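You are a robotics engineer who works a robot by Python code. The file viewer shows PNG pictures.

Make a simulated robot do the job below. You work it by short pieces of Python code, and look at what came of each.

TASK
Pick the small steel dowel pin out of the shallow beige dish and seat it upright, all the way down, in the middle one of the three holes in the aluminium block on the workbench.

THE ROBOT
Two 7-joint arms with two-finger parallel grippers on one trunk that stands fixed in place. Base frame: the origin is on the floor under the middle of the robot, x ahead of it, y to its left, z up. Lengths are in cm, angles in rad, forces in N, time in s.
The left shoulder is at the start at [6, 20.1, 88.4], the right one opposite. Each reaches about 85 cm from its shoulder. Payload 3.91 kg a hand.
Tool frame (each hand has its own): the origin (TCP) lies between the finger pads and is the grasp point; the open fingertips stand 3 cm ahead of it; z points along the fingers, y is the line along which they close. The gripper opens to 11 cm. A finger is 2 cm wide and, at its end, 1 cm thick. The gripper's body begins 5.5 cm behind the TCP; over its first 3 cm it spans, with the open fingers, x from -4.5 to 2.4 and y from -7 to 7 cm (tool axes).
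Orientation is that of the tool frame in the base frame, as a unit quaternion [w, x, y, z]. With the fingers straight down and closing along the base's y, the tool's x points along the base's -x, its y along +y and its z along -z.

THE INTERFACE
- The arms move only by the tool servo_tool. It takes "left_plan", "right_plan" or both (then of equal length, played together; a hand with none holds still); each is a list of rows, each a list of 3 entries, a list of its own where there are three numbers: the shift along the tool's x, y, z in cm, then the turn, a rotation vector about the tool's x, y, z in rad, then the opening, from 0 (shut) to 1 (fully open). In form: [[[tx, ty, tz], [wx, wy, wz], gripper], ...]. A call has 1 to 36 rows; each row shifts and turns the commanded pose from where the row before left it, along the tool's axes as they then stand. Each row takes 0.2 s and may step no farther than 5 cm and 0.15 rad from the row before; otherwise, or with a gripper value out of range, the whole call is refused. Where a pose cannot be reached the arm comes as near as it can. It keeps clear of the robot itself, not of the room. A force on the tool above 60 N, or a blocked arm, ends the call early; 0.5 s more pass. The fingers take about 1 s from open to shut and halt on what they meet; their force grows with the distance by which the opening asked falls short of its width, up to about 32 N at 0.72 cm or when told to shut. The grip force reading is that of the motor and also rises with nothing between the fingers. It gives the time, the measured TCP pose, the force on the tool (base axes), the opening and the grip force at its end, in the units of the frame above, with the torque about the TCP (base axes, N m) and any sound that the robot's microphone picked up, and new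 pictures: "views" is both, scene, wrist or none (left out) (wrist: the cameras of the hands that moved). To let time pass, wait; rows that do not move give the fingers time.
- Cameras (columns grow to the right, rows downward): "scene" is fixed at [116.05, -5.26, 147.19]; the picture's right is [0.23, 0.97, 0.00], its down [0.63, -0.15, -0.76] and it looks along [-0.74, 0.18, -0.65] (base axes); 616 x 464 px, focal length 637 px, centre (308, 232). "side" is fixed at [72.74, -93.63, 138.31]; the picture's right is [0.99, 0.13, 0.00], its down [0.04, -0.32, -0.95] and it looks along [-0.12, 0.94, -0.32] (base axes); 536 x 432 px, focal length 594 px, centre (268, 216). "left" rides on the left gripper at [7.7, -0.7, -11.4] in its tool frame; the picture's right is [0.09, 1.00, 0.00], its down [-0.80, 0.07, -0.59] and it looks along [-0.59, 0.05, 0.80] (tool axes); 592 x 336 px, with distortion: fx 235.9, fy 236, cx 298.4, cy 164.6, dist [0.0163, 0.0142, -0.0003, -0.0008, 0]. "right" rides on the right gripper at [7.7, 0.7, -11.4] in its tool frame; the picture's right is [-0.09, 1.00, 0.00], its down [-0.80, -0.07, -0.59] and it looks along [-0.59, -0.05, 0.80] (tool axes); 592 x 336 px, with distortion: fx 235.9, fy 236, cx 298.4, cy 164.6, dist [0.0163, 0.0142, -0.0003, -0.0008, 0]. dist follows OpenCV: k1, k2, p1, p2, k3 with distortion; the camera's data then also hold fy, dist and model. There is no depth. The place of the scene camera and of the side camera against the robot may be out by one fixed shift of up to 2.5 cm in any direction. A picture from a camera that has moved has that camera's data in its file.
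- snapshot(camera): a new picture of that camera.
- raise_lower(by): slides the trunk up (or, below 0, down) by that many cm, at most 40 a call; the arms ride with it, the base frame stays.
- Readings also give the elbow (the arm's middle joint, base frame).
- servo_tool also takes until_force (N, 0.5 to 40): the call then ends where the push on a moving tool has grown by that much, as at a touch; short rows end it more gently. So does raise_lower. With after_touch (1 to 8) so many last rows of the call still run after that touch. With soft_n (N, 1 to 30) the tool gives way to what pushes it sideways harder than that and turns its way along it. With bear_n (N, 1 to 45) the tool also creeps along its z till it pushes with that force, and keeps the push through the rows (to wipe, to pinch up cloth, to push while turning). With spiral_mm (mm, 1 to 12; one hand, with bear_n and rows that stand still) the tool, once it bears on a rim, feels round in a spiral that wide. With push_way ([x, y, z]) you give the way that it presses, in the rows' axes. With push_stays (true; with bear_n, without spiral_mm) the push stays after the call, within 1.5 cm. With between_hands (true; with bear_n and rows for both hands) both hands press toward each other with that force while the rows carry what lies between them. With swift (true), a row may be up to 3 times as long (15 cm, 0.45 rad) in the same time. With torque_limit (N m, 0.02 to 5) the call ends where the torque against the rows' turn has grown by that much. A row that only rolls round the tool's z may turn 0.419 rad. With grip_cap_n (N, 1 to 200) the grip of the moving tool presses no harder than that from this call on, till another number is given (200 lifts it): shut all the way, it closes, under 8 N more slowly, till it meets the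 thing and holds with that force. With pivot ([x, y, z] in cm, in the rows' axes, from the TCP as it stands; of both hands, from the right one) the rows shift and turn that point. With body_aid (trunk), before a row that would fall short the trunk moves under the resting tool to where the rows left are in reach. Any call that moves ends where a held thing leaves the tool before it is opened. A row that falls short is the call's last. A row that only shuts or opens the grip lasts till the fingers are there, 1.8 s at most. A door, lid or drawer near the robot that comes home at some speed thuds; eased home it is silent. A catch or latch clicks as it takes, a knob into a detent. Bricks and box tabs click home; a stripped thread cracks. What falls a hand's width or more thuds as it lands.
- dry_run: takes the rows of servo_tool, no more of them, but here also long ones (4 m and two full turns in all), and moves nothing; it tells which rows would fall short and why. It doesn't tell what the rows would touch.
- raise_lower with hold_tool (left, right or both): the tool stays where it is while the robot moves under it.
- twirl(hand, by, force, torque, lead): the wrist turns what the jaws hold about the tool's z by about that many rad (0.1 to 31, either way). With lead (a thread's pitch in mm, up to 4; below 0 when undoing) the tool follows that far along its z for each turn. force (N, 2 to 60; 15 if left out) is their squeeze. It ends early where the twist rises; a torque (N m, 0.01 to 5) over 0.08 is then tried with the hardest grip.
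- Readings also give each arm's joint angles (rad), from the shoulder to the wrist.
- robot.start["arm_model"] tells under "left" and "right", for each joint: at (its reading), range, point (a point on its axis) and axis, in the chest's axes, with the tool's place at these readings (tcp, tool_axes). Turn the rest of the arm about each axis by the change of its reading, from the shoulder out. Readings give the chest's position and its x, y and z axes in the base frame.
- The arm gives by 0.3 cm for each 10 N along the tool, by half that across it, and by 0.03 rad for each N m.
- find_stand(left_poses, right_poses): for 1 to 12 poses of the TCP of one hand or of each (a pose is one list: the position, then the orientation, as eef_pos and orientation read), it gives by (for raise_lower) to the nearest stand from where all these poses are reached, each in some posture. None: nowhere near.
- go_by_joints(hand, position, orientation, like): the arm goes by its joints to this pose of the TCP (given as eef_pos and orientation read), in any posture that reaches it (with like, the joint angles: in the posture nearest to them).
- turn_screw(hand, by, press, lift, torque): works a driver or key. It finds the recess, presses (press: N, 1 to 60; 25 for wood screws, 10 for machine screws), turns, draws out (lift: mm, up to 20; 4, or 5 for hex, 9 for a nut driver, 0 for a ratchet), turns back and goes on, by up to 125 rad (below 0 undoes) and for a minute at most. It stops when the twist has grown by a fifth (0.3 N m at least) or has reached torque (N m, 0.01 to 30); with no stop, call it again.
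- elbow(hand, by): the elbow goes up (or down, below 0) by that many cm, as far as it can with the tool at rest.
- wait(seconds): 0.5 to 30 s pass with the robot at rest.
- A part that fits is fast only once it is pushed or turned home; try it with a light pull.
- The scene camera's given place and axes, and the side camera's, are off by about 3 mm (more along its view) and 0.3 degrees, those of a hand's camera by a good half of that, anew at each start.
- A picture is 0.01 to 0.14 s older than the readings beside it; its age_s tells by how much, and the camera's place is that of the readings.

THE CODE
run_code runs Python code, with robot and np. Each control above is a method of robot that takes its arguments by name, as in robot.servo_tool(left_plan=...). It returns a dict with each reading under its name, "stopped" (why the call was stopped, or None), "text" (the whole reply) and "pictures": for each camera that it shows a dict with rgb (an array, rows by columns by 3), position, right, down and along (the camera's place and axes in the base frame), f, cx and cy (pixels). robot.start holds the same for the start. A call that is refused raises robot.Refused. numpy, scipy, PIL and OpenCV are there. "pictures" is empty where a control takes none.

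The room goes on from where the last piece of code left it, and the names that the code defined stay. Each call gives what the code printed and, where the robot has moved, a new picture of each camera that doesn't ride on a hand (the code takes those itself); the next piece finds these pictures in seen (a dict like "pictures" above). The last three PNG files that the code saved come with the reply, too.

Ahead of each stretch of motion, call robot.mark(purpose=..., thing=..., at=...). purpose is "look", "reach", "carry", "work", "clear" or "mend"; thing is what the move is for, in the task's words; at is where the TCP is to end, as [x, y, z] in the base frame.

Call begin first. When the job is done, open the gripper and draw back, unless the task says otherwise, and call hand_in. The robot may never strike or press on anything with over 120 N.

Request:
begin()

```text
The code runs in /workdir/runs/start0.
clock: 0.0
left_eef_pos: [40.43, 18.68, 111.41]
left_orientation: [-0.002, 0.0, 1.0, 0.0]
left_contact_force: [0.0, 0.0, 0.3]
left_wrist_torque: [0.01, 0.0, -0.02]
left_gripper_width: 10.98
left_grip_force: 0.0
left_joint angles: [-0.391, 0.23, 0.073, 1.098, -0.356, 1.953, 0.353]
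left_elbow: [13.04, 28.69, 120.18]
right_eef_pos: [43.47, -9.73, 112.95]
right_orientation: [0.0, 0.0, 1.0, 0.0]
right_contact_force: [0.1, 0.1, -0.5]
right_wrist_torque: [0.0, -0.03, 0.0]
right_gripper_width: 11.04
right_grip_force: 0.1
right_joint angles: [-0.735, 0.466, -0.276, 0.834, -0.208, 2.011, 0.403]
right_elbow: [16.98, -20.99, 120.4]
trunk travel left (down, up): [-32.8, 26.2]
chest position: [0.13, 0.05, 88.4]
chest axes: [[1.0, 0.0, -0.0016], [0.0, 1.0, -0.0003], [0.0016, 0.0003, 1.0]]
at 0 s; pictures: scene, side
```

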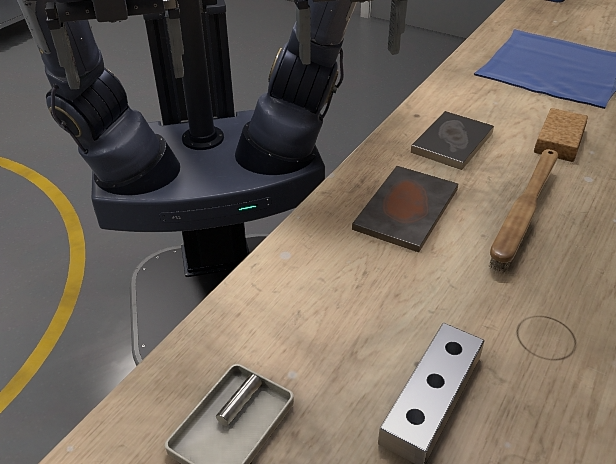

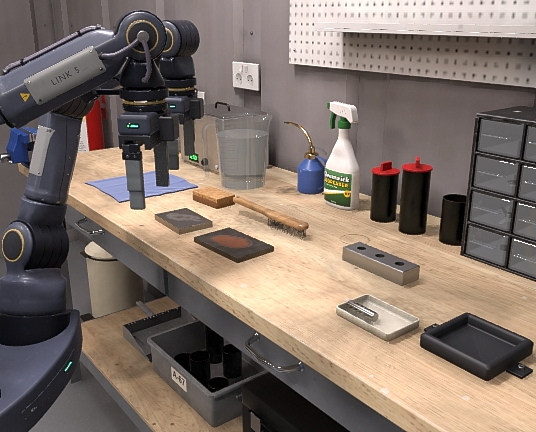

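```python
from PIL import Image
import cv2
S=robot.start
print(S.keys())
for k,v in S['pictures'].items():
    print(k,{a:(b if a!='rgb' else b.shape) for a,b in v.items()})
print(S['arm_model'])
def crop(p,box,s,name):
    im=Image.fromarray(p['rgb'] if isinstance(p,dict) else p).crop(box); im=im.resize((im.width*s,im.height*s),Image.BICUBIC); im.save(name)
crop(S['pictures']['scene'],(150,300,510,464),4,'a.png')
crop(S['pictures']['side'],(320,220,440,350),8,'b.png')
r=robot.snapshot(camera='right')
print(r.keys())
p=r['pictures']['right']; print({a:(b if a!='rgb' else b.shape) for a,b in p.items()})
crop(p,(0,0,592,336),2,'c.png')
```

```text
dict_keys(['stopped', 'text', 'clock', 'left_eef_pos', 'left_orientation', 'left_contact_force', 'left_wrist_torque', 'left_gripper_width', 'left_grip_force', 'left_joint angles', 'left_elbow', 'right_eef_pos', 'right_orientation', 'right_contact_force', 'right_wrist_torque', 'right_gripper_width', 'right_grip_force', 'right_joint angles', 'right_elbow', 'trunk travel left (down, up)', 'chest position', 'chest axes', 'pictures', 'arm_model'])
scene {'position': array([116.05,  -5.26, 147.19]), 'right': array([0.231 , 0.9729, 0.    ]), 'down': array([ 0.6332, -0.1504, -0.7592]), 'along': array([-0.7387,  0.1754, -0.6508]), 'f': 637.4, 'cx': 308.0, 'cy': 232.0, 'age_s': 0.104, 'rgb': (464, 616, 3)}
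right {'position': array([ 35.74,  -9.24, 124.43]), 'right': array([ 8.790e-02,  9.961e-01, -3.000e-04]), 'down': array([ 0.8013, -0.0706,  0.5941]), 'along': array([ 0.5917, -0.0525, -0.8045]), 'f': 235.9, 'cx': 298.4, 'cy': 164.6, 'fy': 236.0, 'dist': array([ 0.0163,  0.0142, -0.0003, -0.0008,  0.    ]), 'model': 'radial', 'age_s': 0.041, 'rgb': (336, 592, 3)}
left {'position': array([ 32.73,  17.96, 123.03]), 'right': array([-8.820e-02,  9.961e-01, -4.000e-04]), 'down': array([0.8009, 0.0711, 0.5945]), 'along': array([ 0.5923,  0.052 , -0.804 ]), 'f': 235.9, 'cx': 298.4, 'cy': 164.6, 'fy': 236.0, 'dist': array([ 0.0163,  0.0142, -0.0003, -0.0008,  0.    ]), 'model': 'radial', 'age_s': 0.038, 'rgb': (336, 592, 3)}
side {'position': array([ 72.74, -93.63, 138.31]), 'right': array([0.9916, 0.1294, 0.    ]), 'down': array([ 0.0419, -0.321 , -0.9462]), 'along': array([-0.1224,  0.9382, -0.3237]), 'f': 593.5, 'cx': 268.0, 'cy': 216.0, 'age_s': 0.102, 'rgb': (432, 536, 3)}
{'left': {'at': [-0.39148, 0.23038, 0.07313, 1.09694, -0.35535, 1.9539, 0.35308], 'range': [[-2.25147, 2.25147], [-1.46608, 2.05949], [-2.56563, 2.56563], [0.03491, 2.6529], [-2.86234, 2.86234], [-2.00713, 2.00713], [-3.00197, 3.00197]], 'point': [[5.88, 14.6, -15.08], [5.86, 20.12, 0.04], [7.98, 22.67, 9.62], [12.94, 28.62, 31.97], [21.62, 25.42, 35.72], [40.07, 18.61, 43.69], [40.09, 18.62, 36.69]], 'axis': [[-0.0015, 0.3426, 0.9395], [0.3821, 0.8684, -0.3161], [-0.2096, -0.2517, -0.9449], [0.4469, 0.8348, -0.3215], [-0.8695, 0.3208, -0.3755], [0.3457, 0.9383, 0.001], [-0.0022, -0.0003, 1.0]], 'slides': [False, False, False, False, False, False, False], 'tcp': [40.12, 18.62, 23.19], 'tool_axes': [[-1.0, -0.0001, -0.0022], [-0.0001, 1.0, 0.0003], [0.0022, 0.0003, -1.0]]}, 'right': {'at': [-0.73496, 0.46635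, -0.27541, 0.83479, -0.20717, 2.00975, 0.40387], 'range': [[-2.25147, 2.25147], [-1.46608, 2.05949], [-2.56563, 2.56563], [0.03491, 2.6529], [-2.86234, 2.86234], [-2.00713, 2.00713], [-3.00197, 3.00197]], 'point': [[5.88, -14.64, -15.09], [5.86, -20.17, 0.03], [9.23, -20.4, 9.59], [17.08, -20.95, 31.9], [25.38, -17.41, 36.17], [43.01, -9.87, 45.26], [43.03, -9.87, 38.26]], 'axis': [[0.0015, 0.3432, -0.9393], [-0.671, 0.6968, 0.2535], [0.3321, -0.0233, 0.943], [-0.4654, 0.8655, 0.1853], [0.831, 0.3551, 0.4282], [-0.3927, 0.9197, -0.0006], [0.0035, 0.0008, -1.0]], 'slides': [False, False, False, False, False, False, False], 'tcp': [43.08, -9.86, 24.76], 'tool_axes': [[-1.0, 0.0002, -0.0035], [0.0002, 1.0, 0.0008], [0.0035, 0.0008, -1.0]]}}
dict_keys(['stopped', 'text', 'taken', 'pictures'])
{'position': array([ 35.74,  -9.24, 124.43]), 'right': array([ 8.790e-02,  9.961e-01, -3.000e-04]), 'down': array([ 0.8013, -0.0706,  0.5941]), 'along': array([ 0.5917, -0.0525, -0.8045]), 'f': 235.9, 'cx': 298.4, 'cy': 164.6, 'fy': 236.0, 'dist': array([ 0.0163,  0.0142, -0.0003, -0.0008,  0.    ]), 'model': 'radial', 'age_s': 0.041, 'rgb': (336, 592, 3)}
at 0 s; pictures: a.png, b.png, c.png
```

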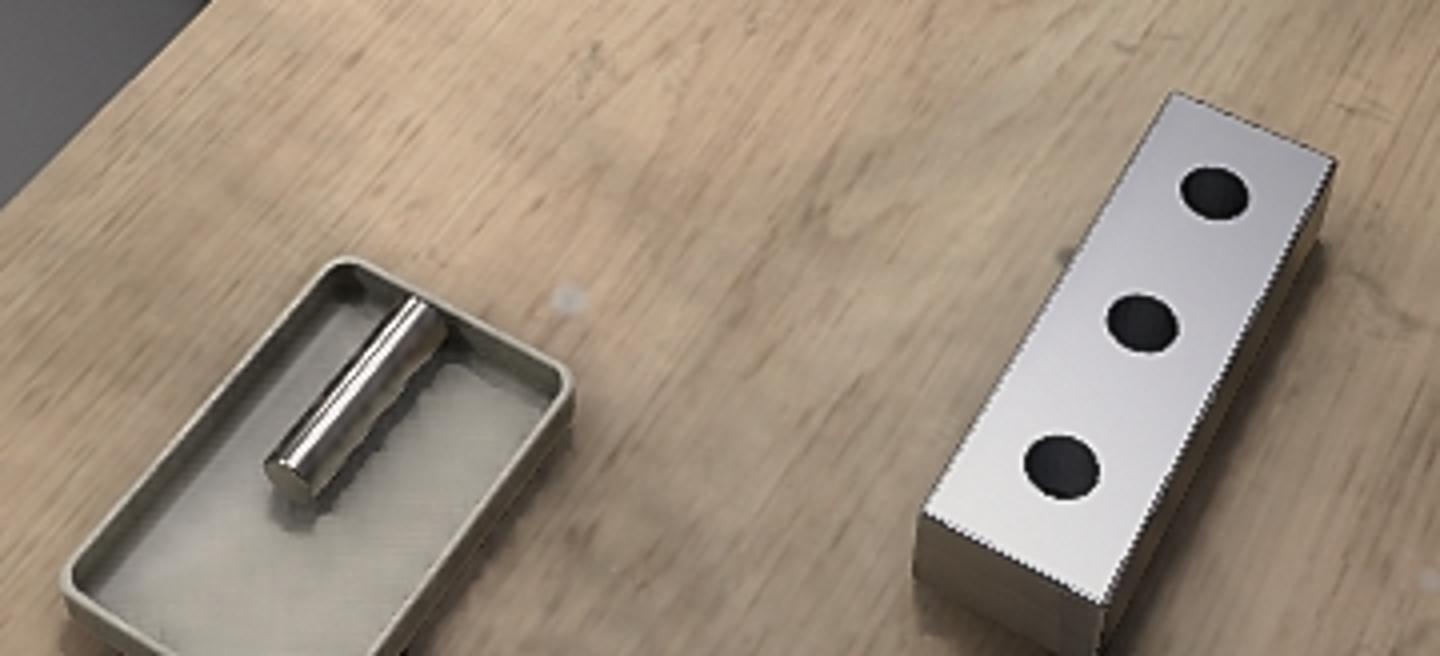

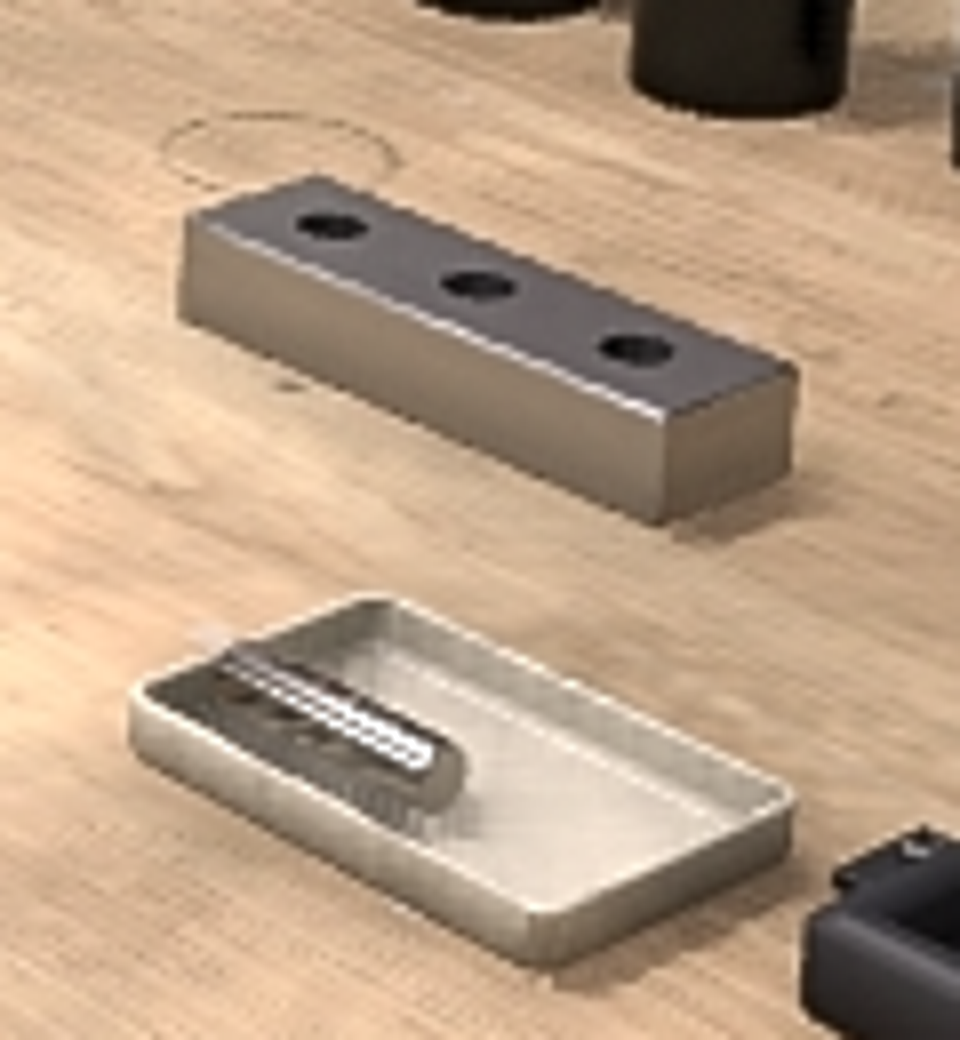

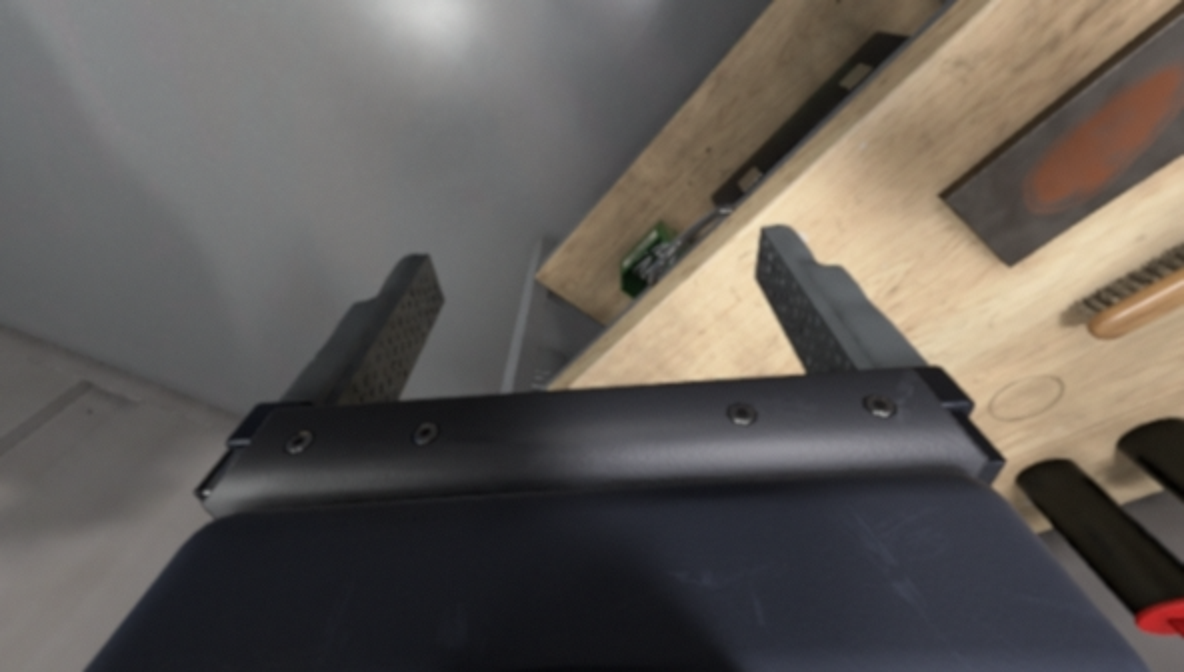

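```python
from scipy.spatial.transform import Rotation as Rot
def ray(p,u,v):
    if 'dist' in p:
        K=np.array([[p['f'],0,p['cx']],[0,p['fy'],p['cy']],[0,0,1]])
        x,y=cv2.undistortPoints(np.array([[[u,v]]],float),K,np.array(p['dist']))[0,0]
    else:
        x=(u-p['cx'])/p['f'];y=(v-p['cy'])/p['f']
    d=x*np.array(p['right'])+y*np.array(p['down'])+np.array(p['along'])
    return np.array(p['position'],float),d/np.linalg.norm(d)
def proj(p,X):
    X=np.atleast_2d(np.array(X,float))-p['position']
    c=np.stack([X@p['right'],X@p['down'],X@p['along']],1)
    if 'dist' in p:
        K=np.array([[p['f'],0,p['cx']],[0,p['fy'],p['cy']],[0,0,1]])
        return cv2.projectPoints(c,np.zeros(3),np.zeros(3),K,np.array(p['dist']))[0][:,0]
    return np.stack([p['cx']+p['f']*c[:,0]/c[:,2],p['cy']+p['f']*c[:,1]/c[:,2]],1)
def tri(rays):
    A=np.zeros((3,3));b=np.zeros(3)
    for o,d in rays:
        M=np.eye(3)-np.outer(d,d);A+=M;b+=M@o
    X=np.linalg.solve(A,b)
    return X,[np.linalg.norm(np.cross(X-o,d)) for o,d in rays]
def onz(p,u,v,z):
    o,d=ray(p,u,v);return o+d*(z-o[2])/d[2]
sc=S['pictures']['scene'];sd=S['pictures']['side']
A=lambda x,y:(150+x/4-.5,300+y/4-.5)
B=lambda x,y:(320+x/8-.5,220+y/8-.5)
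F={'h1':((1214,193),(331,226)),'h2':((1143,323),(478,286)),'h3':((1062,467),(637,349)),
'c1':((1175,92),(187,216)),'c2':((1336,160),(320,175)),'c3':((1103,604),(798,369)),'c4':((922,512),(665,418)),'c4b':((914,575),(660,524)),
'd1':((342,258),(132,692)),'d2':((572,378),(378,594)),'d4':((66,585),(540,915)),
'pinend':((290,480),(442,778)),'pinfar':((432,315),(228,672))}
np.set_printoptions(precision=3,suppress=True)
P={}
for k,(a,b) in F.items():
    X,e=tri([ray(sc,*A(*a)),ray(sd,*B(*b))]);P[k]=X;print(k,X,np.round(e,2))
crop(sc,(0,0,450,120),3,'a.png')
crop(sd,(100,80,240,230),7,'b.png')
crop(S['pictures']['left'],(0,0,592,336),2,'c.png')
for h in('left','right'):
    t=np.array(S[h+'_eef_pos'])
    for s in(-1,1):
        X=t+[0,s*6,-3];print(h,s,proj(sc,X),proj(sd,X))
```

```text
h1 [76.943 20.039 93.134] [0.04 0.04]
h2 [80.461 16.587 93.112] [0.05 0.05]
h3 [84.024 13.04  93.156] [0.06 0.06]
c1 [73.303 20.438 93.064] [0.04 0.04]
c2 [76.694 23.699 93.129] [0.08 0.08]
c3 [87.702 12.675 93.045] [0.12 0.12]
c4 [84.371  9.358 93.037] [0.08 0.08]
c4b [84.44   9.334 90.359] [0.09 0.09]
d1 [72.454 -3.018 91.543] [0.06 0.06]
d2 [77.706  2.189 91.618] [0.07 0.07]
d4 [ 80.478 -10.936  91.358] [0.05 0.05]
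pinend [78.798 -5.302 91.216] [0.1 0.1]
pinfar [74.488 -0.934 91.07 ] [0.04 0.04]
left -1 [[307.891  72.062]] [[172.295 178.372]]
left 1 [[394.072  62.638]] [[188.335 163.428]]
right -1 [[81.998 96.91 ]] [[137.035 220.161]]
right 1 [[183.346  85.824]] [[161.709 196.136]]
at 0 s; pictures: a.png, b.png, c.png
```

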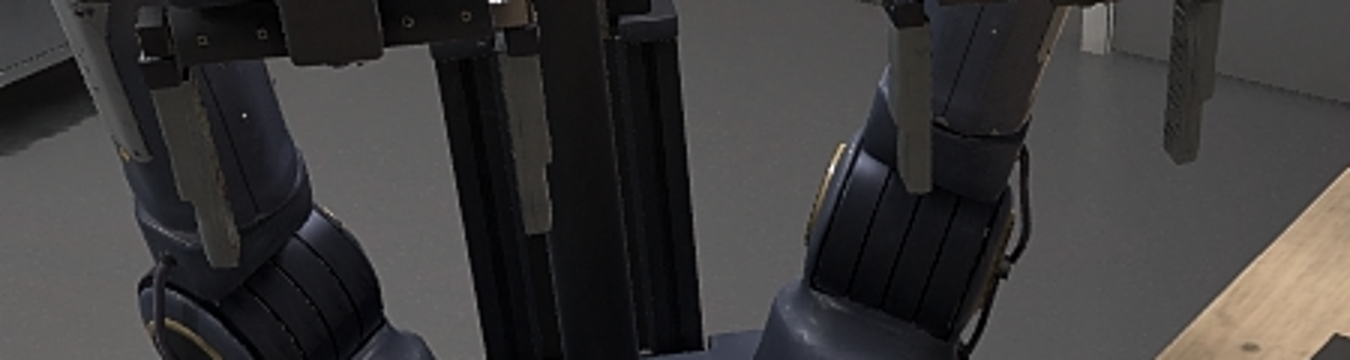

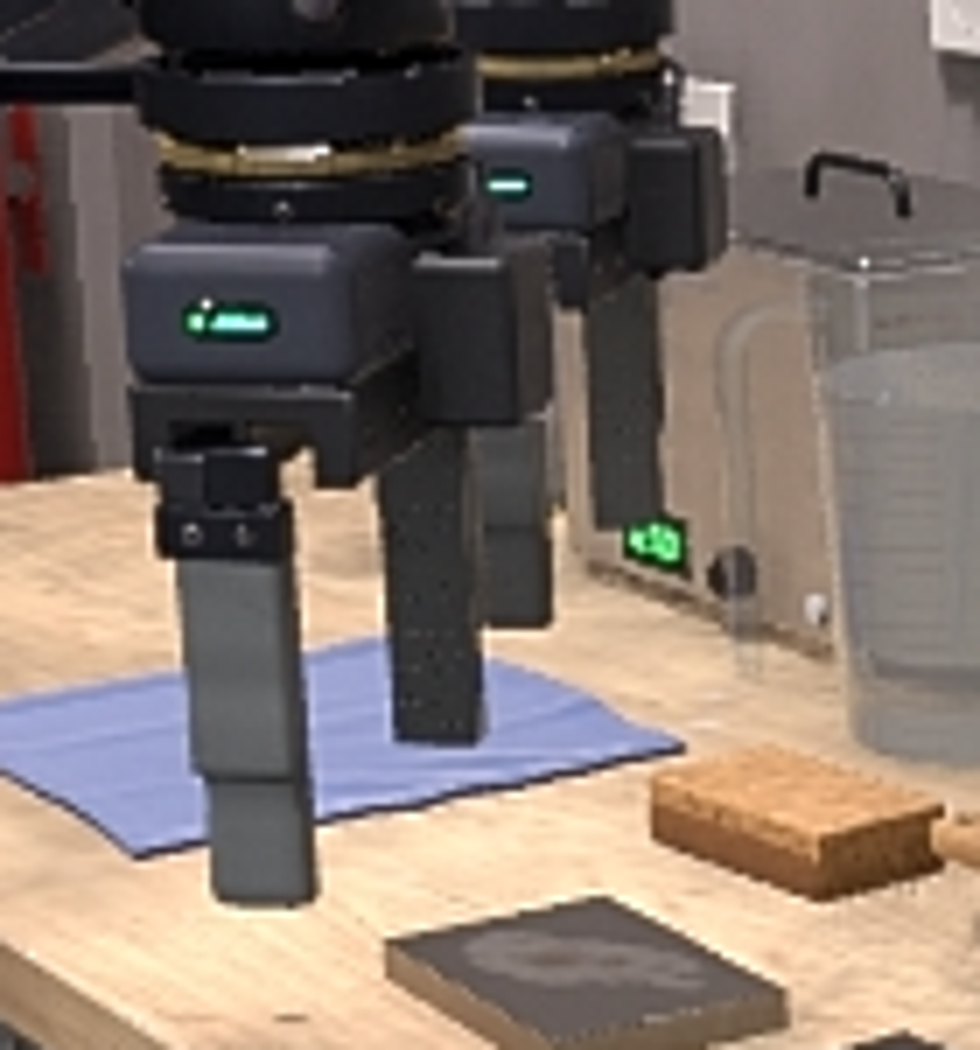

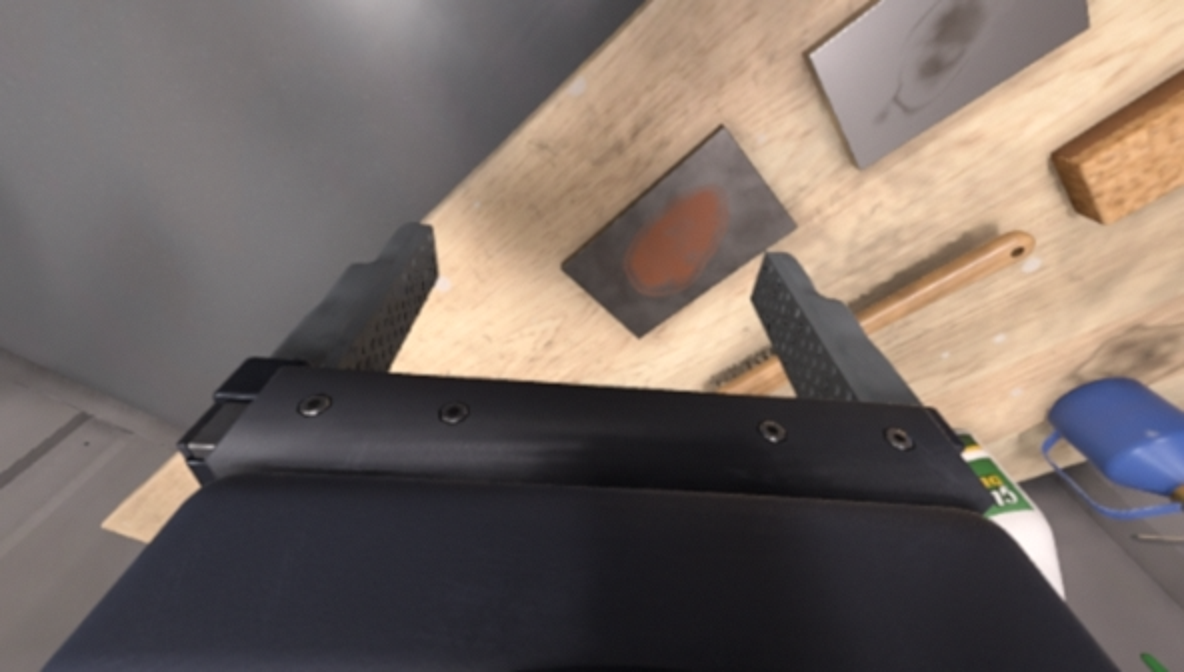

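```python
from scipy.optimize import least_squares
obs=[('right',-1,(225,266),(265,905)),('right',1,(539,233),(437,743)),('left',-1,(918,192),(515,627)),('left',1,(1184,162),(630,527))]
def res(s):
    r=[]
    for h,sg,a,b in obs:
        t=np.array(S[h+'_eef_pos'])
        r+=list(proj(sc,t+[0.9,sg*6,-3]+s)[0]-(np.array(a)/3-.5))
        r+=list(proj(sd,t+[0,sg*6-.5,-3]+s)[0]-(np.array(b)/7+[100,80]-.5))
    return r
o=least_squares(res,np.zeros(3));print(o.x,o.fun);SH=o.x
L=S['pictures']['left'];R=S['pictures']['right']
# plate corners
crop(sc,(340,100,510,260),6,'a.png');crop(sd,(145,195,285,270),8,'b.png')
for l,r_,a,b in [((561,266),(941,196),(352,225),(237,257)),((639,337),(1010,266),(420,246),(274,247))]:
    X1=tri([ray(L,l[0]/2-.5,l[1]/2-.5),ray(R,r_[0]/2-.5,r_[1]/2-.5)]);X2=tri([ray(sc,*a),ray(sd,*b)])
    print(X1,X2,X2[0]-X1[0])
for k in P: print(k,P[k]-SH)
```

```text
[ 0.507 -0.47   1.98 ] [-1.049 -0.37  -0.171  0.598 -0.903 -0.556  0.331  0.581  1.358 -0.367
 -0.153  0.574  1.373  0.163 -0.389  0.518]
(array([52.092, 16.542, 87.828]), [np.float64(0.12856400236992493), np.float64(0.12856400236994223)]) (array([52.169, 16.122, 91.188]), [np.float64(0.1862794022851618), np.float64(0.1862794022851622)]) [ 0.077 -0.42   3.36 ]
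(array([58.787, 24.084, 88.171]), [np.float64(0.05331476819712618), np.float64(0.05331476819711796)]) (array([58.676, 23.516, 91.047]), [np.float64(0.12671803619370542), np.float64(0.12671803619368835)]) [-0.111 -0.567  2.876]
h1 [76.436 20.509 91.154]
h2 [79.954 17.057 91.132]
h3 [83.517 13.51  91.176]
c1 [72.796 20.908 91.084]
c2 [76.187 24.169 91.149]
c3 [87.195 13.145 91.065]
c4 [83.863  9.828 91.057]
c4b [83.932  9.804 88.379]
d1 [71.947 -2.548 89.562]
d2 [77.199  2.659 89.638]
d4 [ 79.971 -10.466  89.378]
pinend [78.291 -4.832 89.236]
pinfar [73.981 -0.464 89.09 ]
at 0 s; pictures: a.png, b.png
```

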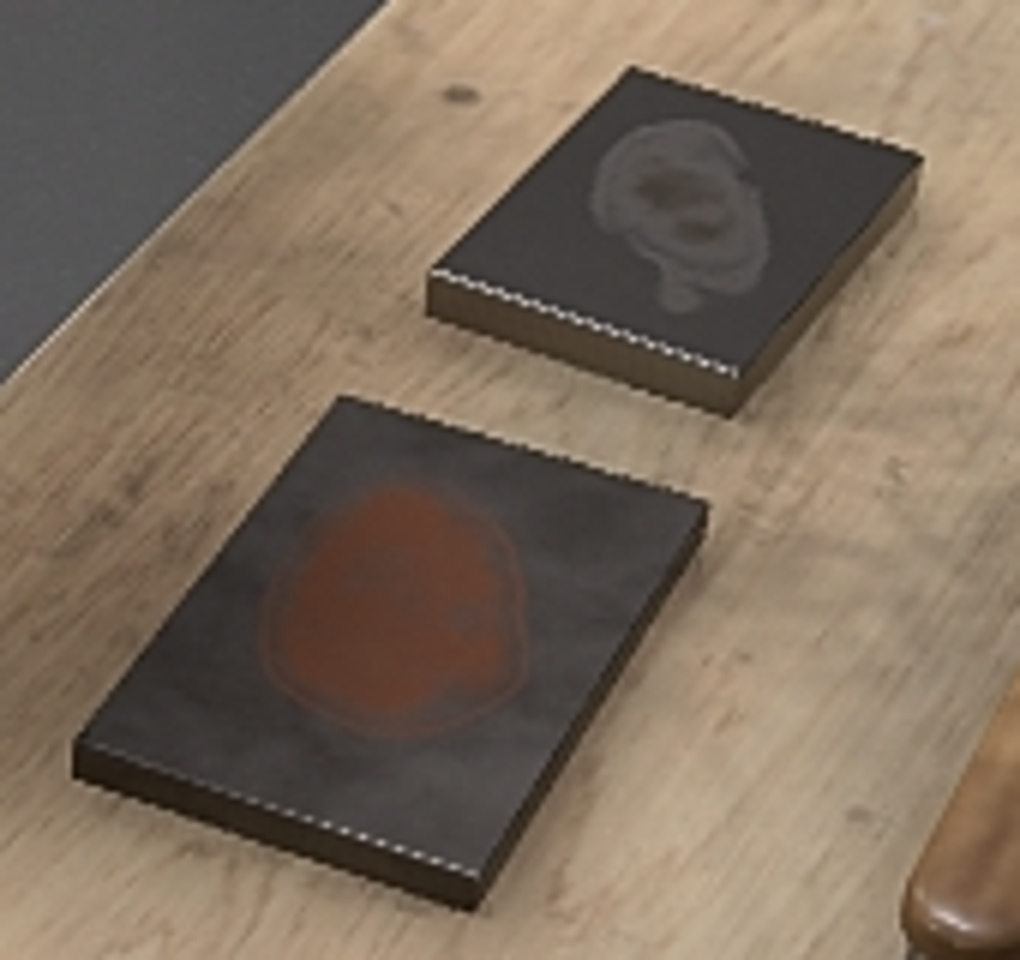

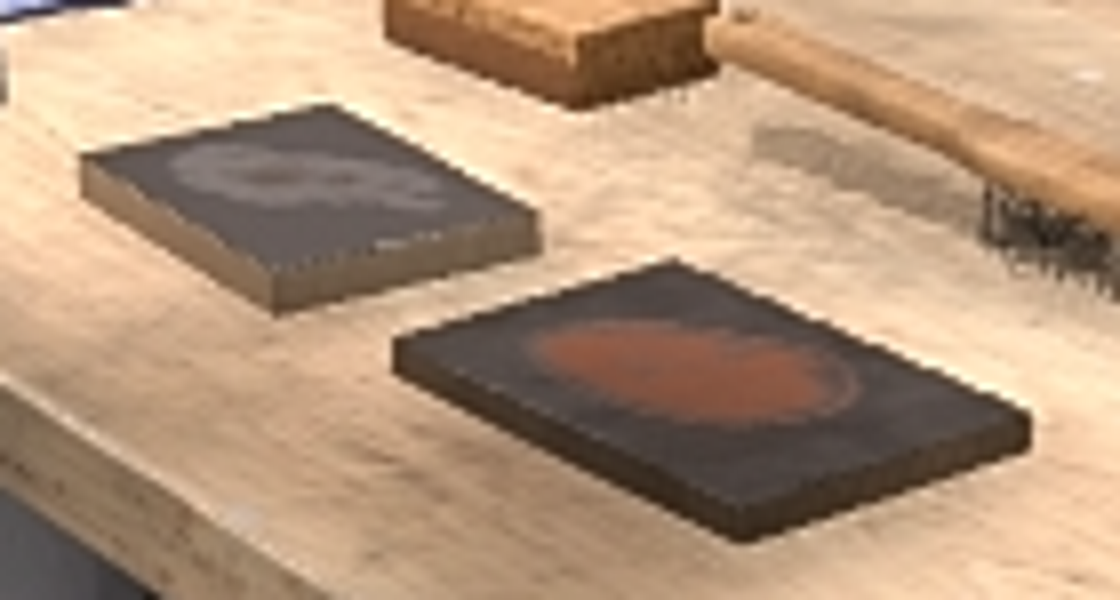

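```python
crop(sc,(205,358,300,440),12,'a.png')
crop(sd,(330,288,425,345),14,'b.png')
crop(sc,(370,315,495,464),7,'c.png')
from scipy import ndimage as ndi
def gray(p): return cv2.cvtColor(np.ascontiguousarray(p['rgb']),cv2.COLOR_RGB2GRAY).astype(float)
def holeedge(p,c,rmax,n=48):
    g=gray(p);pts=[]
    for t in np.linspace(0,2*np.pi,n,endpoint=False):
        rr=np.arange(0,rmax,.05);x=c[0]+rr*np.cos(t);y=c[1]+rr*np.sin(t)
        v=ndi.map_coordinates(g,[y,x],order=1);th=(np.median(v[:len(v)//3])+np.median(v[-20:]))/2
        i=np.argmax(v>th);pts.append((x[i],y[i]))
    return np.array(pts)
def fitcirc(Q):
    o=least_squares(lambda q:np.linalg.norm(Q[:,:2]-q[:2],axis=1)-q[2],[*Q[:,:2].mean(0),.8],loss='soft_l1',f_scale=.03);return o.x,o.fun.std()
for k in('h1','h2','h3'):
    e=holeedge(sc,A(*F[k][0]),14);Q=np.array([onz(sc,u,v,93.12) for u,v in e]);print(k,fitcirc(Q),e.mean(0))
```

```text
h1 (array([76.912, 20.084,  0.908]), np.float64(0.013687438990133733)) [453.101 347.843]
h2 (array([80.427, 16.588,  0.904]), np.float64(0.011980176691203144)) [435.181 380.379]
h3 (array([83.938, 13.087,  0.91 ]), np.float64(0.013615828028545603)) [415.018 416.307]
at 0 s; pictures: a.png, b.png, c.png
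```

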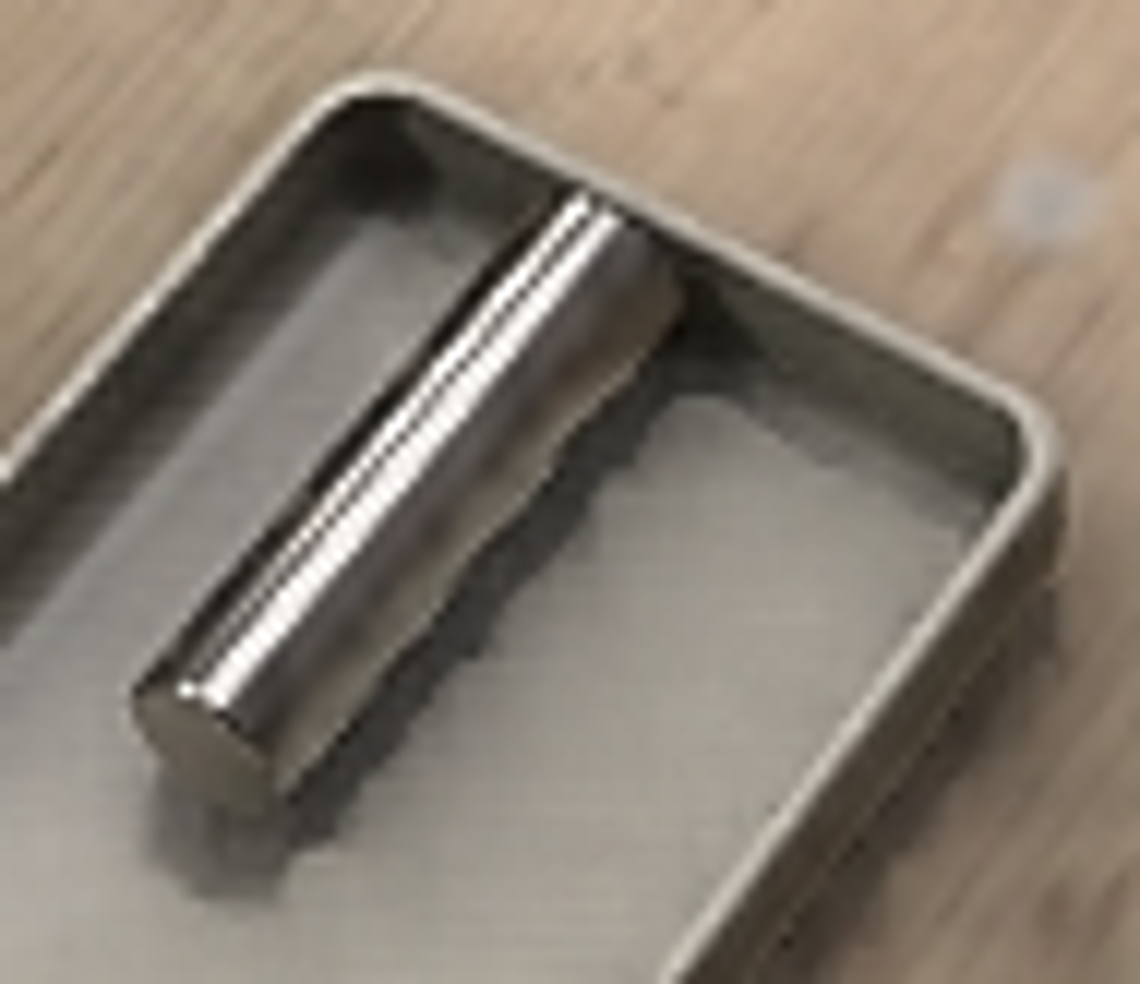

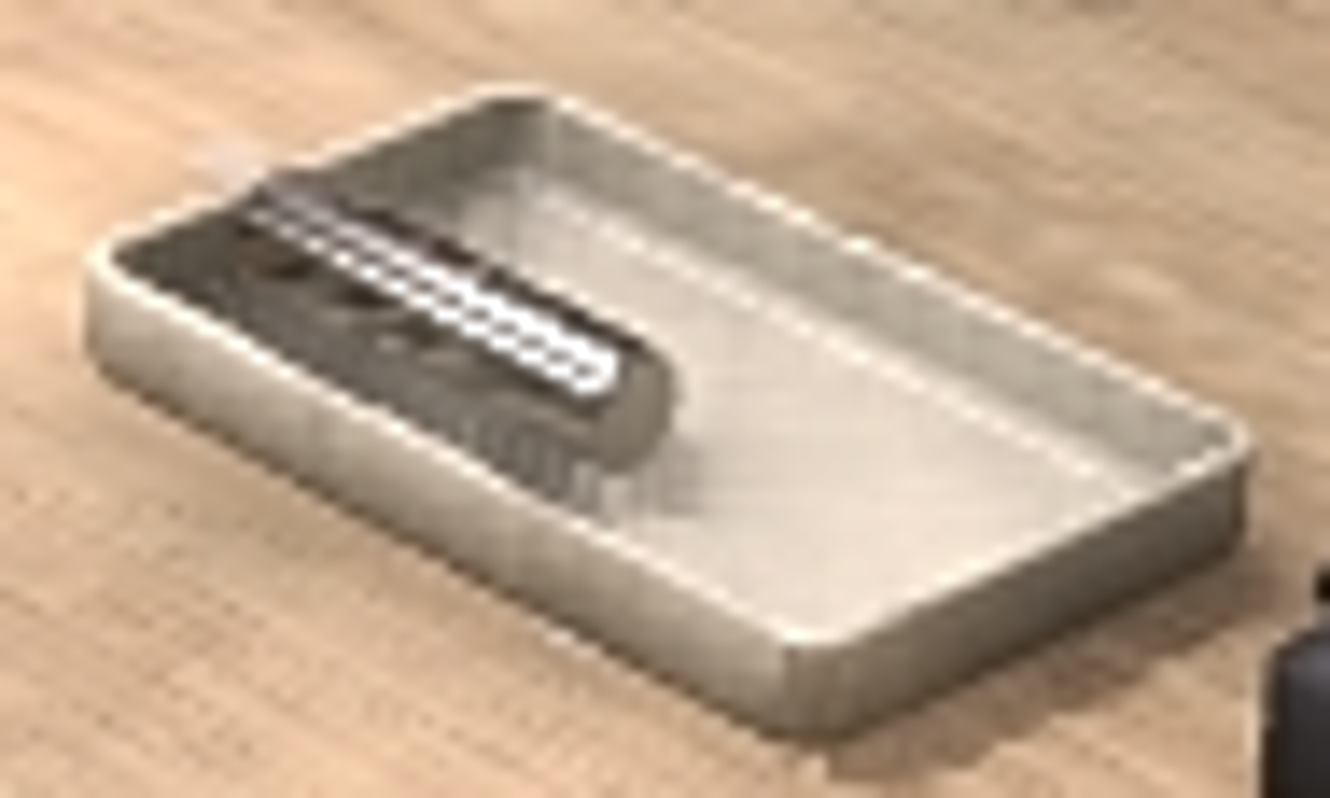

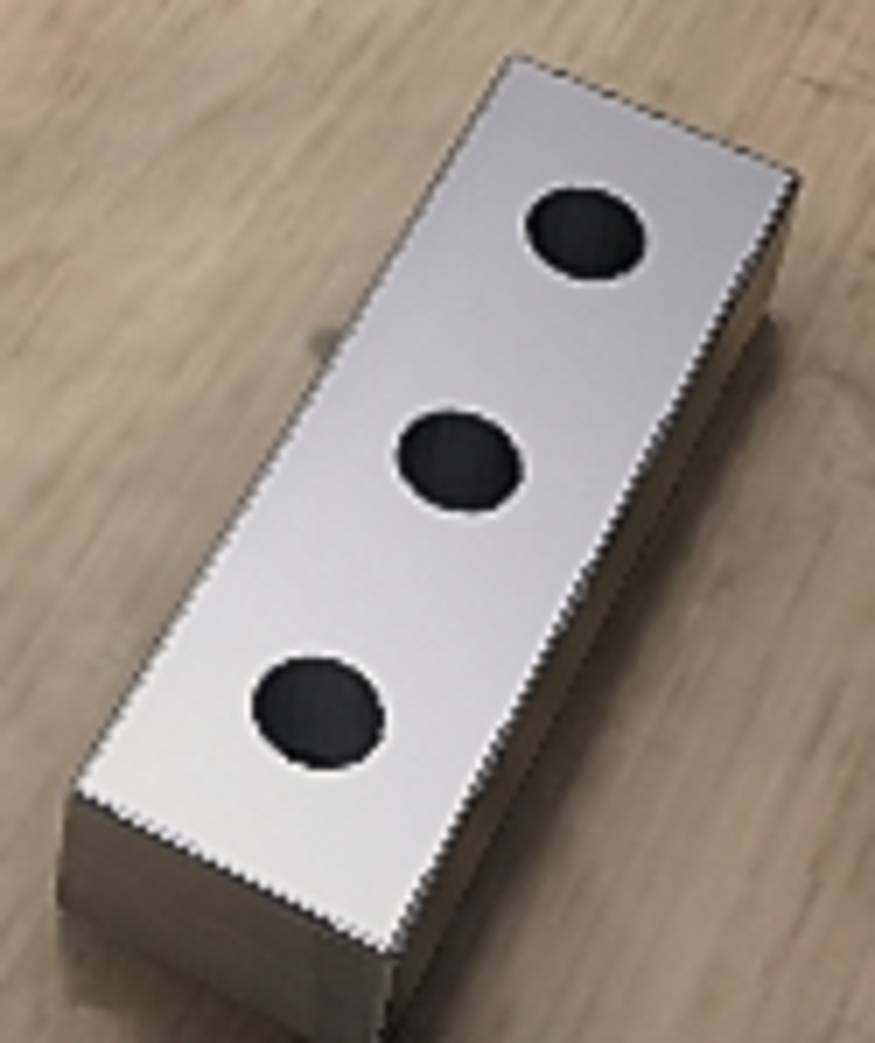

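```python
A2=lambda x,y:(205+x/12-.5,358+y/12-.5)
B2=lambda x,y:(330+x/14-.5,288+y/14-.5)
E1,e=tri([ray(sc,*A2(207,748)),ray(sd,*B2(632,413))]);print(E1,e)
zl=E1[2]
edges=[(sc,A2(140,678)),(sc,A2(350,430)),(sc,A2(520,215)),(sc,A2(290,795)),(sc,A2(470,555)),(sc,A2(675,318)),(sd,B2(310,175)),(sd,B2(640,340))]
def res(q):
    a=np.array([np.cos(q[2]),np.sin(q[2]),0]);c=np.array([q[0],q[1],q[4]]);r=[]
    for p,uv in edges:
        o,d=ray(p,*uv);n=np.cross(d,a);n/=np.linalg.norm(n);r.append(abs((c-o)@n)-q[3])
    return r+list(c-E1)
o=least_squares(res,[*E1[:2],-.78,.8,zl]);print(o.x,np.degrees(o.x[2]),o.fun)
az=o.x[2];a0=np.array([np.cos(az),np.sin(az),0]);n0=np.array([-a0[1],a0[0],0]);E1=np.array([o.x[0],o.x[1],o.x[4]]);rp=o.x[3]
def circ(c,ax,r,n=40):
    ax=np.array(ax,float);u=np.cross(ax,[.3,.2,.9]);u/=np.linalg.norm(u);v=np.cross(ax,u);t=np.linspace(0,2*np.pi,n)
    return c+r*(np.outer(np.cos(t),u)+np.outer(np.sin(t),v))
def over(p,box,s,name,curves):
    im=Image.fromarray(p['rgb']).crop(box); im=np.array(im.resize((im.width*s,im.height*s),Image.BICUBIC))
    for C in curves:
        uv=(proj(p,C)+.5-np.array(box[:2]))*s
        for u,v in uv:
            if abs(u)<1e4 and abs(v)<1e4: cv2.circle(im,(int(u),int(v)),1,(255,0,0),-1)
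    Image.fromarray(im).save(name)
over(sc,(205,358,300,440),12,'a.png',[circ(E1,a0,rp),circ(E1-6.2*a0,a0,rp)])
over(sd,(330,288,425,345),14,'b.png',[circ(E1,a0,rp),circ(E1-6.2*a0,a0,rp)])
for nm,uv in [('longwall',(150,325)),('longwall',(20,480)),('short',(500,150)),('short',(900,350)),('long2',(830,730))]:
    X=onz(sc,*A2(*uv),91.55);print(nm,(X-E1)@a0,(X-E1)@n0)
print(tri([ray(sc,*A2(595,195)),ray(sd,*B2(275,185))]))
M=S['arm_model']['left']
def fk(q,dz=0):
    Rm=np.eye(3);t=np.zeros(3);el=None
    for i in range(7):
        p=np.array(M['point'][i]);ax=np.array(M['axis'][i]);ax/=np.linalg.norm(ax)
        Ri=Rot.from_rotvec(ax*(q[i]-M['at'][i])).as_matrix()
        if i==3: el=Rm@p+t
        t=Rm@(p-Ri@p)+t;Rm=Rm@Ri
    c=np.array(S['chest position'])+[0,0,dz]
    return Rm@np.array(M['tcp'])+t+c,Rm@np.array(M['tool_axes']).T,el+c
lo,hi=np.array(M['range']).T
def ik(p,Rt,q0,dz=0):
    def r(q):
        a,b,_=fk(q,dz);return np.r_[a-p,20*Rot.from_matrix(b.T@Rt).as_rotvec(),.05*(q-q0)]
    o=least_squares(r,np.clip(q0,lo+.02,hi-.02),bounds=(lo+.01,hi-.01));return o.x,np.linalg.norm(o.fun[:6])
Z=np.array([0,0,1.])
def Rg(az,tilt,up=False):
    h=np.array([np.cos(az),np.sin(az),0]);z=np.sin(tilt)*h-np.cos(tilt)*Z;y=np.cross(Z,h)*(-1 if up else 1)
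    return np.stack([np.cross(y,z),y,z],1)
q0=np.array(S['left_joint angles'])
RG=Rg(az,np.pi/4);top=E1-6.2*a0-SH
G=top+2.1*a0+.15*Z-3*RG[:,2];print('G',G)
qg,e=ik(G,RG,q0);print(qg,e,fk(qg)[2])
for az2 in(-45,-20,0,15,30):
  for j7 in(-2.4,2.4):
    RI=Rg(np.radians(az2),np.pi/4,True);tipT=RG.T@(E1-SH-G);I=P['h2']-SH+Z-RI@tipT
    q=qg.copy();q[6]=j7;qi,e=ik(I,RI,q);print(az2,I,qi,round(e,2),fk(qi)[2])
```

```text
[78.79  -5.328 91.175] [np.float64(0.09311076354215034), np.float64(0.09311076354214257)]
[78.762 -5.356 -0.776  0.784 91.199] -44.47420890212542 [ 0.02  -0.022  0.023  0.001 -0.07   0.044  0.004  0.    -0.028 -0.028
  0.024]
longwall -3.0552337407124073 -2.8184556663030524
longwall -1.2009868328505062 -2.7996478227588106
short -6.170033201063745 -1.2880470504665533
short -6.222329480839162 2.9342366493541956
long2 -2.7400786320683186 4.50504822903047
(array([74.567, -1.289, 91.877]), [np.float64(0.1544460983274946), np.float64(0.15444609832748196)])
G [73.816 -0.527 91.49 ]
[-0.14   1.044  0.391  0.704 -0.321  0.853 -0.491] 0.00025275623385301224 [ 34.893  22.149 105.833]
-45 [78.348 18.663 98.353] [ 0.414  1.097  1.435  1.003 -1.571  0.969 -2.992] 9.81 [33.502 36.814 98.817]
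-45 [78.348 18.663 98.353] [ 0.008  1.161  0.494  0.045 -0.26   1.347  2.297] 1.63 [ 36.957  25.022 101.058]
-20 [77.82  17.834 98.353] [ 0.256  1.105  1.387  0.747 -1.57   1.114 -2.992] 2.52 [ 35.179  32.533 100.137]
-20 [77.82  17.834 98.353] [-0.043  0.963  0.239  0.475 -0.336  1.     2.843] 0.0 [ 33.678  25.659 107.014]
0 [77.683 17.057 98.353] [-0.143  0.938  0.174  0.582 -0.662  0.941 -2.889] 0.0 [ 32.925  23.357 108.594]
0 [77.683 17.057 98.353] [-0.46   1.074 -1.106  0.582  0.679  0.943  2.992] 0.0 [ 32.57   13.289 108.14 ]
15 [77.76  16.469 98.353] [-0.255  1.015  0.016  0.477 -0.745  1.045 -2.583] 0.0 [ 33.728  19.463 107.726]
15 [77.76  16.469 98.353] [-0.566  1.395 -2.06   0.745  1.57   1.115  2.992] 2.48 [ 34.054   5.434 100.156]
30 [77.987 15.922 98.353] [-0.312  1.256 -0.075  0.045 -0.785  1.313 -2.45 ] 0.21 [ 36.543  14.471 101.703]
30 [77.987 15.922 98.353] [-0.647  1.452 -2.067  0.917  1.57   1.028  2.992] 6.75 [32.752  2.542 99.167]
at 0 s; pictures: a.png, b.png
```

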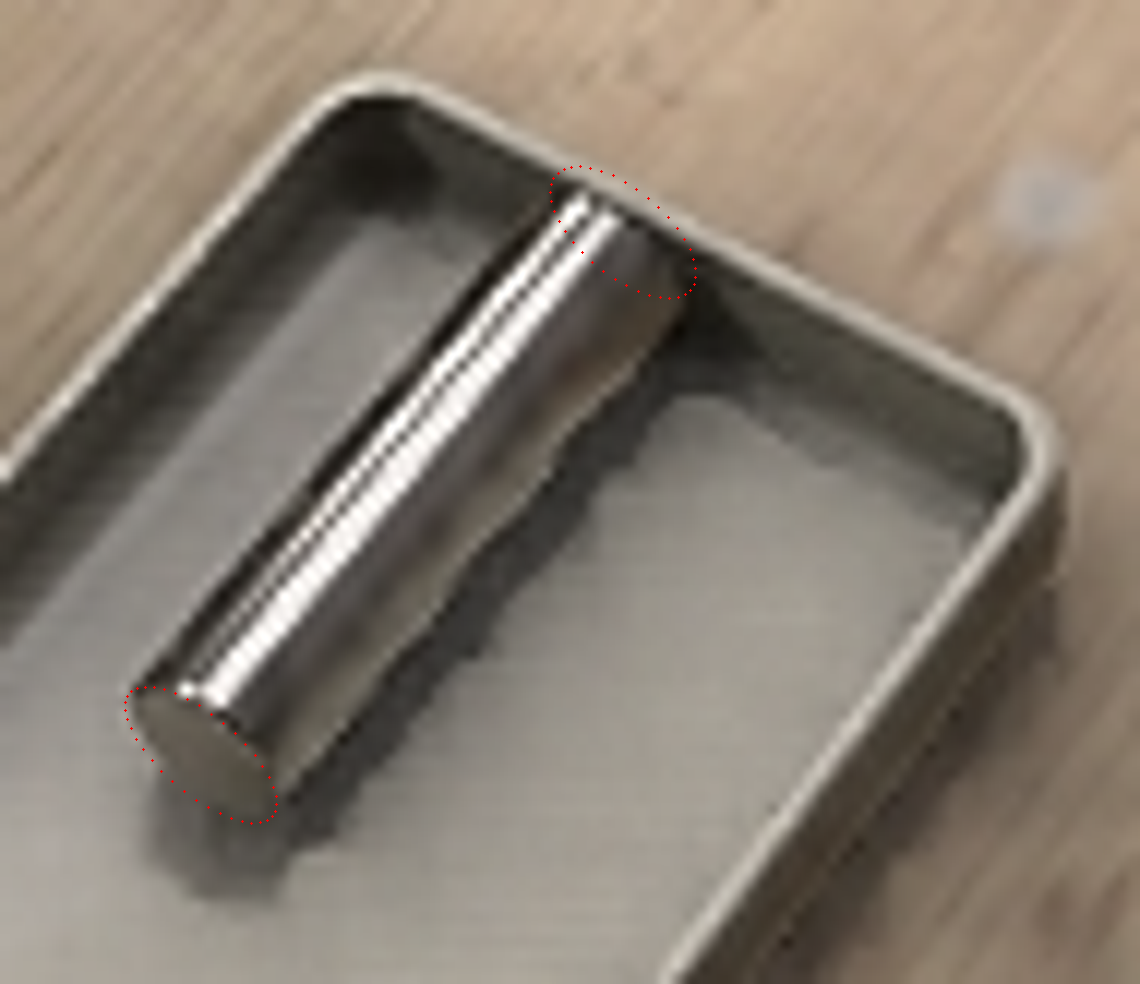

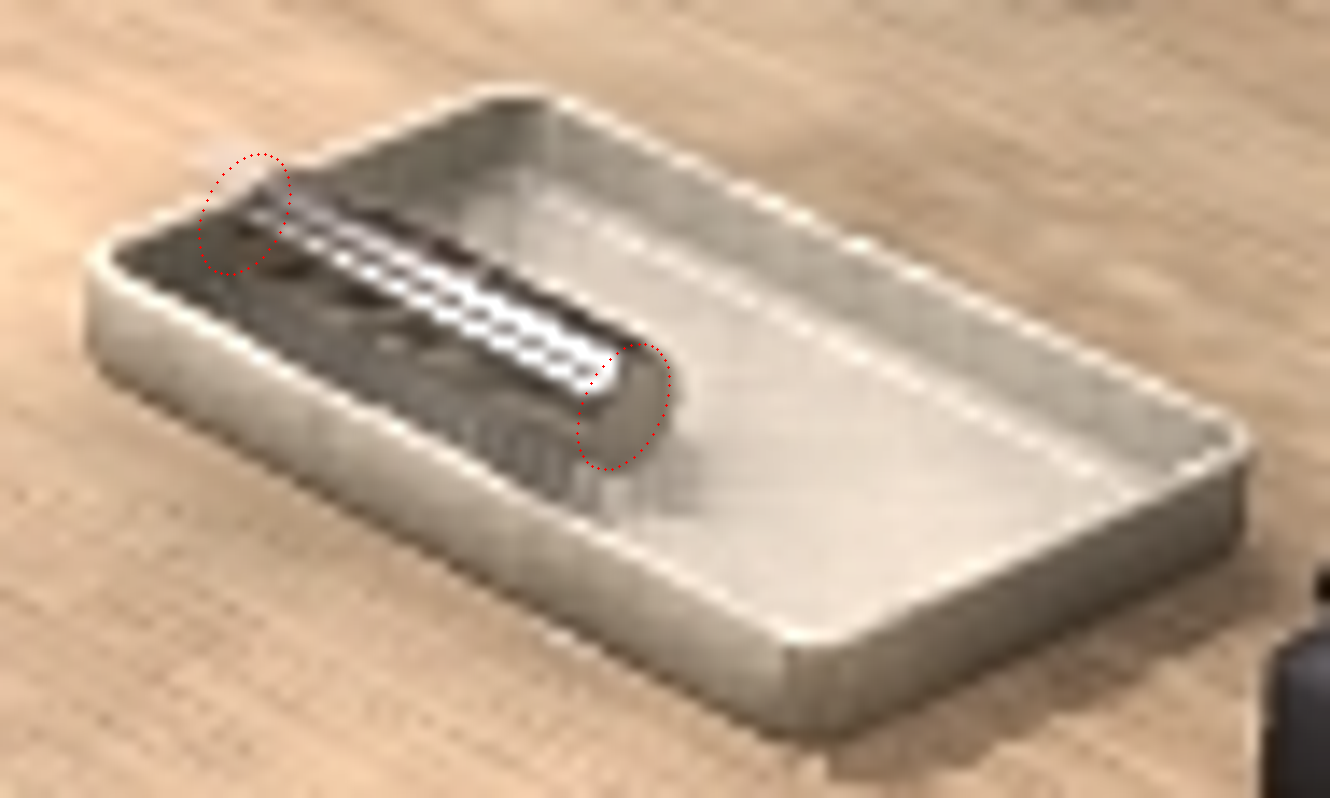

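```python
def Rq(q): return Rot.from_quat([q[1],q[2],q[3],q[0]]).as_matrix()
def pose(r): return np.array(r['left_eef_pos'],float),Rq(r['left_orientation'])
def rows(p,R,way):
    out=[]
    for p2,R2,g in way:
        out.append([(R.T@(p2-p)).tolist(),Rot.from_matrix(R.T@R2).as_rotvec().tolist(),float(g)]);p,R=p2,R2
    return out
def ease(t): return t*t*(3-2*t)
def slerp(R1,R2,s): return R1@Rot.from_rotvec(s*Rot.from_matrix(R1.T@R2).as_rotvec()).as_matrix()
def bez(pts,s):
    pts=[np.array(x,float) for x in pts]
    while len(pts)>1: pts=[(1-s)*a+s*b for a,b in zip(pts,pts[1:])]
    return pts[0]
def show(r):
    for k in('stopped','clock','left_eef_pos','left_orientation','left_contact_force','left_wrist_torque','left_gripper_width','left_grip_force','left_joint angles','chest position'): print(k,r.get(k))
LP=5.8
top=E1-LP*a0-SH
G=top+2.05*a0+.1*Z-3*RG[:,2]
pre=G+3.5*Z-1.5*a0
p,R0=pose(S);n=18
way=[(bez([p,pre+7*Z-6*a0,pre],ease(i/n)*.7+.3*i/n),slerp(R0,RG,ease(min(1,i/(n-2)))),1+(2.5/11-1)*min(1,i/12)) for i in range(1,n+1)]
pl=rows(p,R0,way);print(max(np.linalg.norm(x[0]) for x in pl),max(np.linalg.norm(x[1]) for x in pl))
d=robot.dry_run(left_plan=pl);print(d['text'])
```

```text
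3.533211583452114 0.10189636638258182
every row is in reach
at 0 s; pictures: scene, side
```

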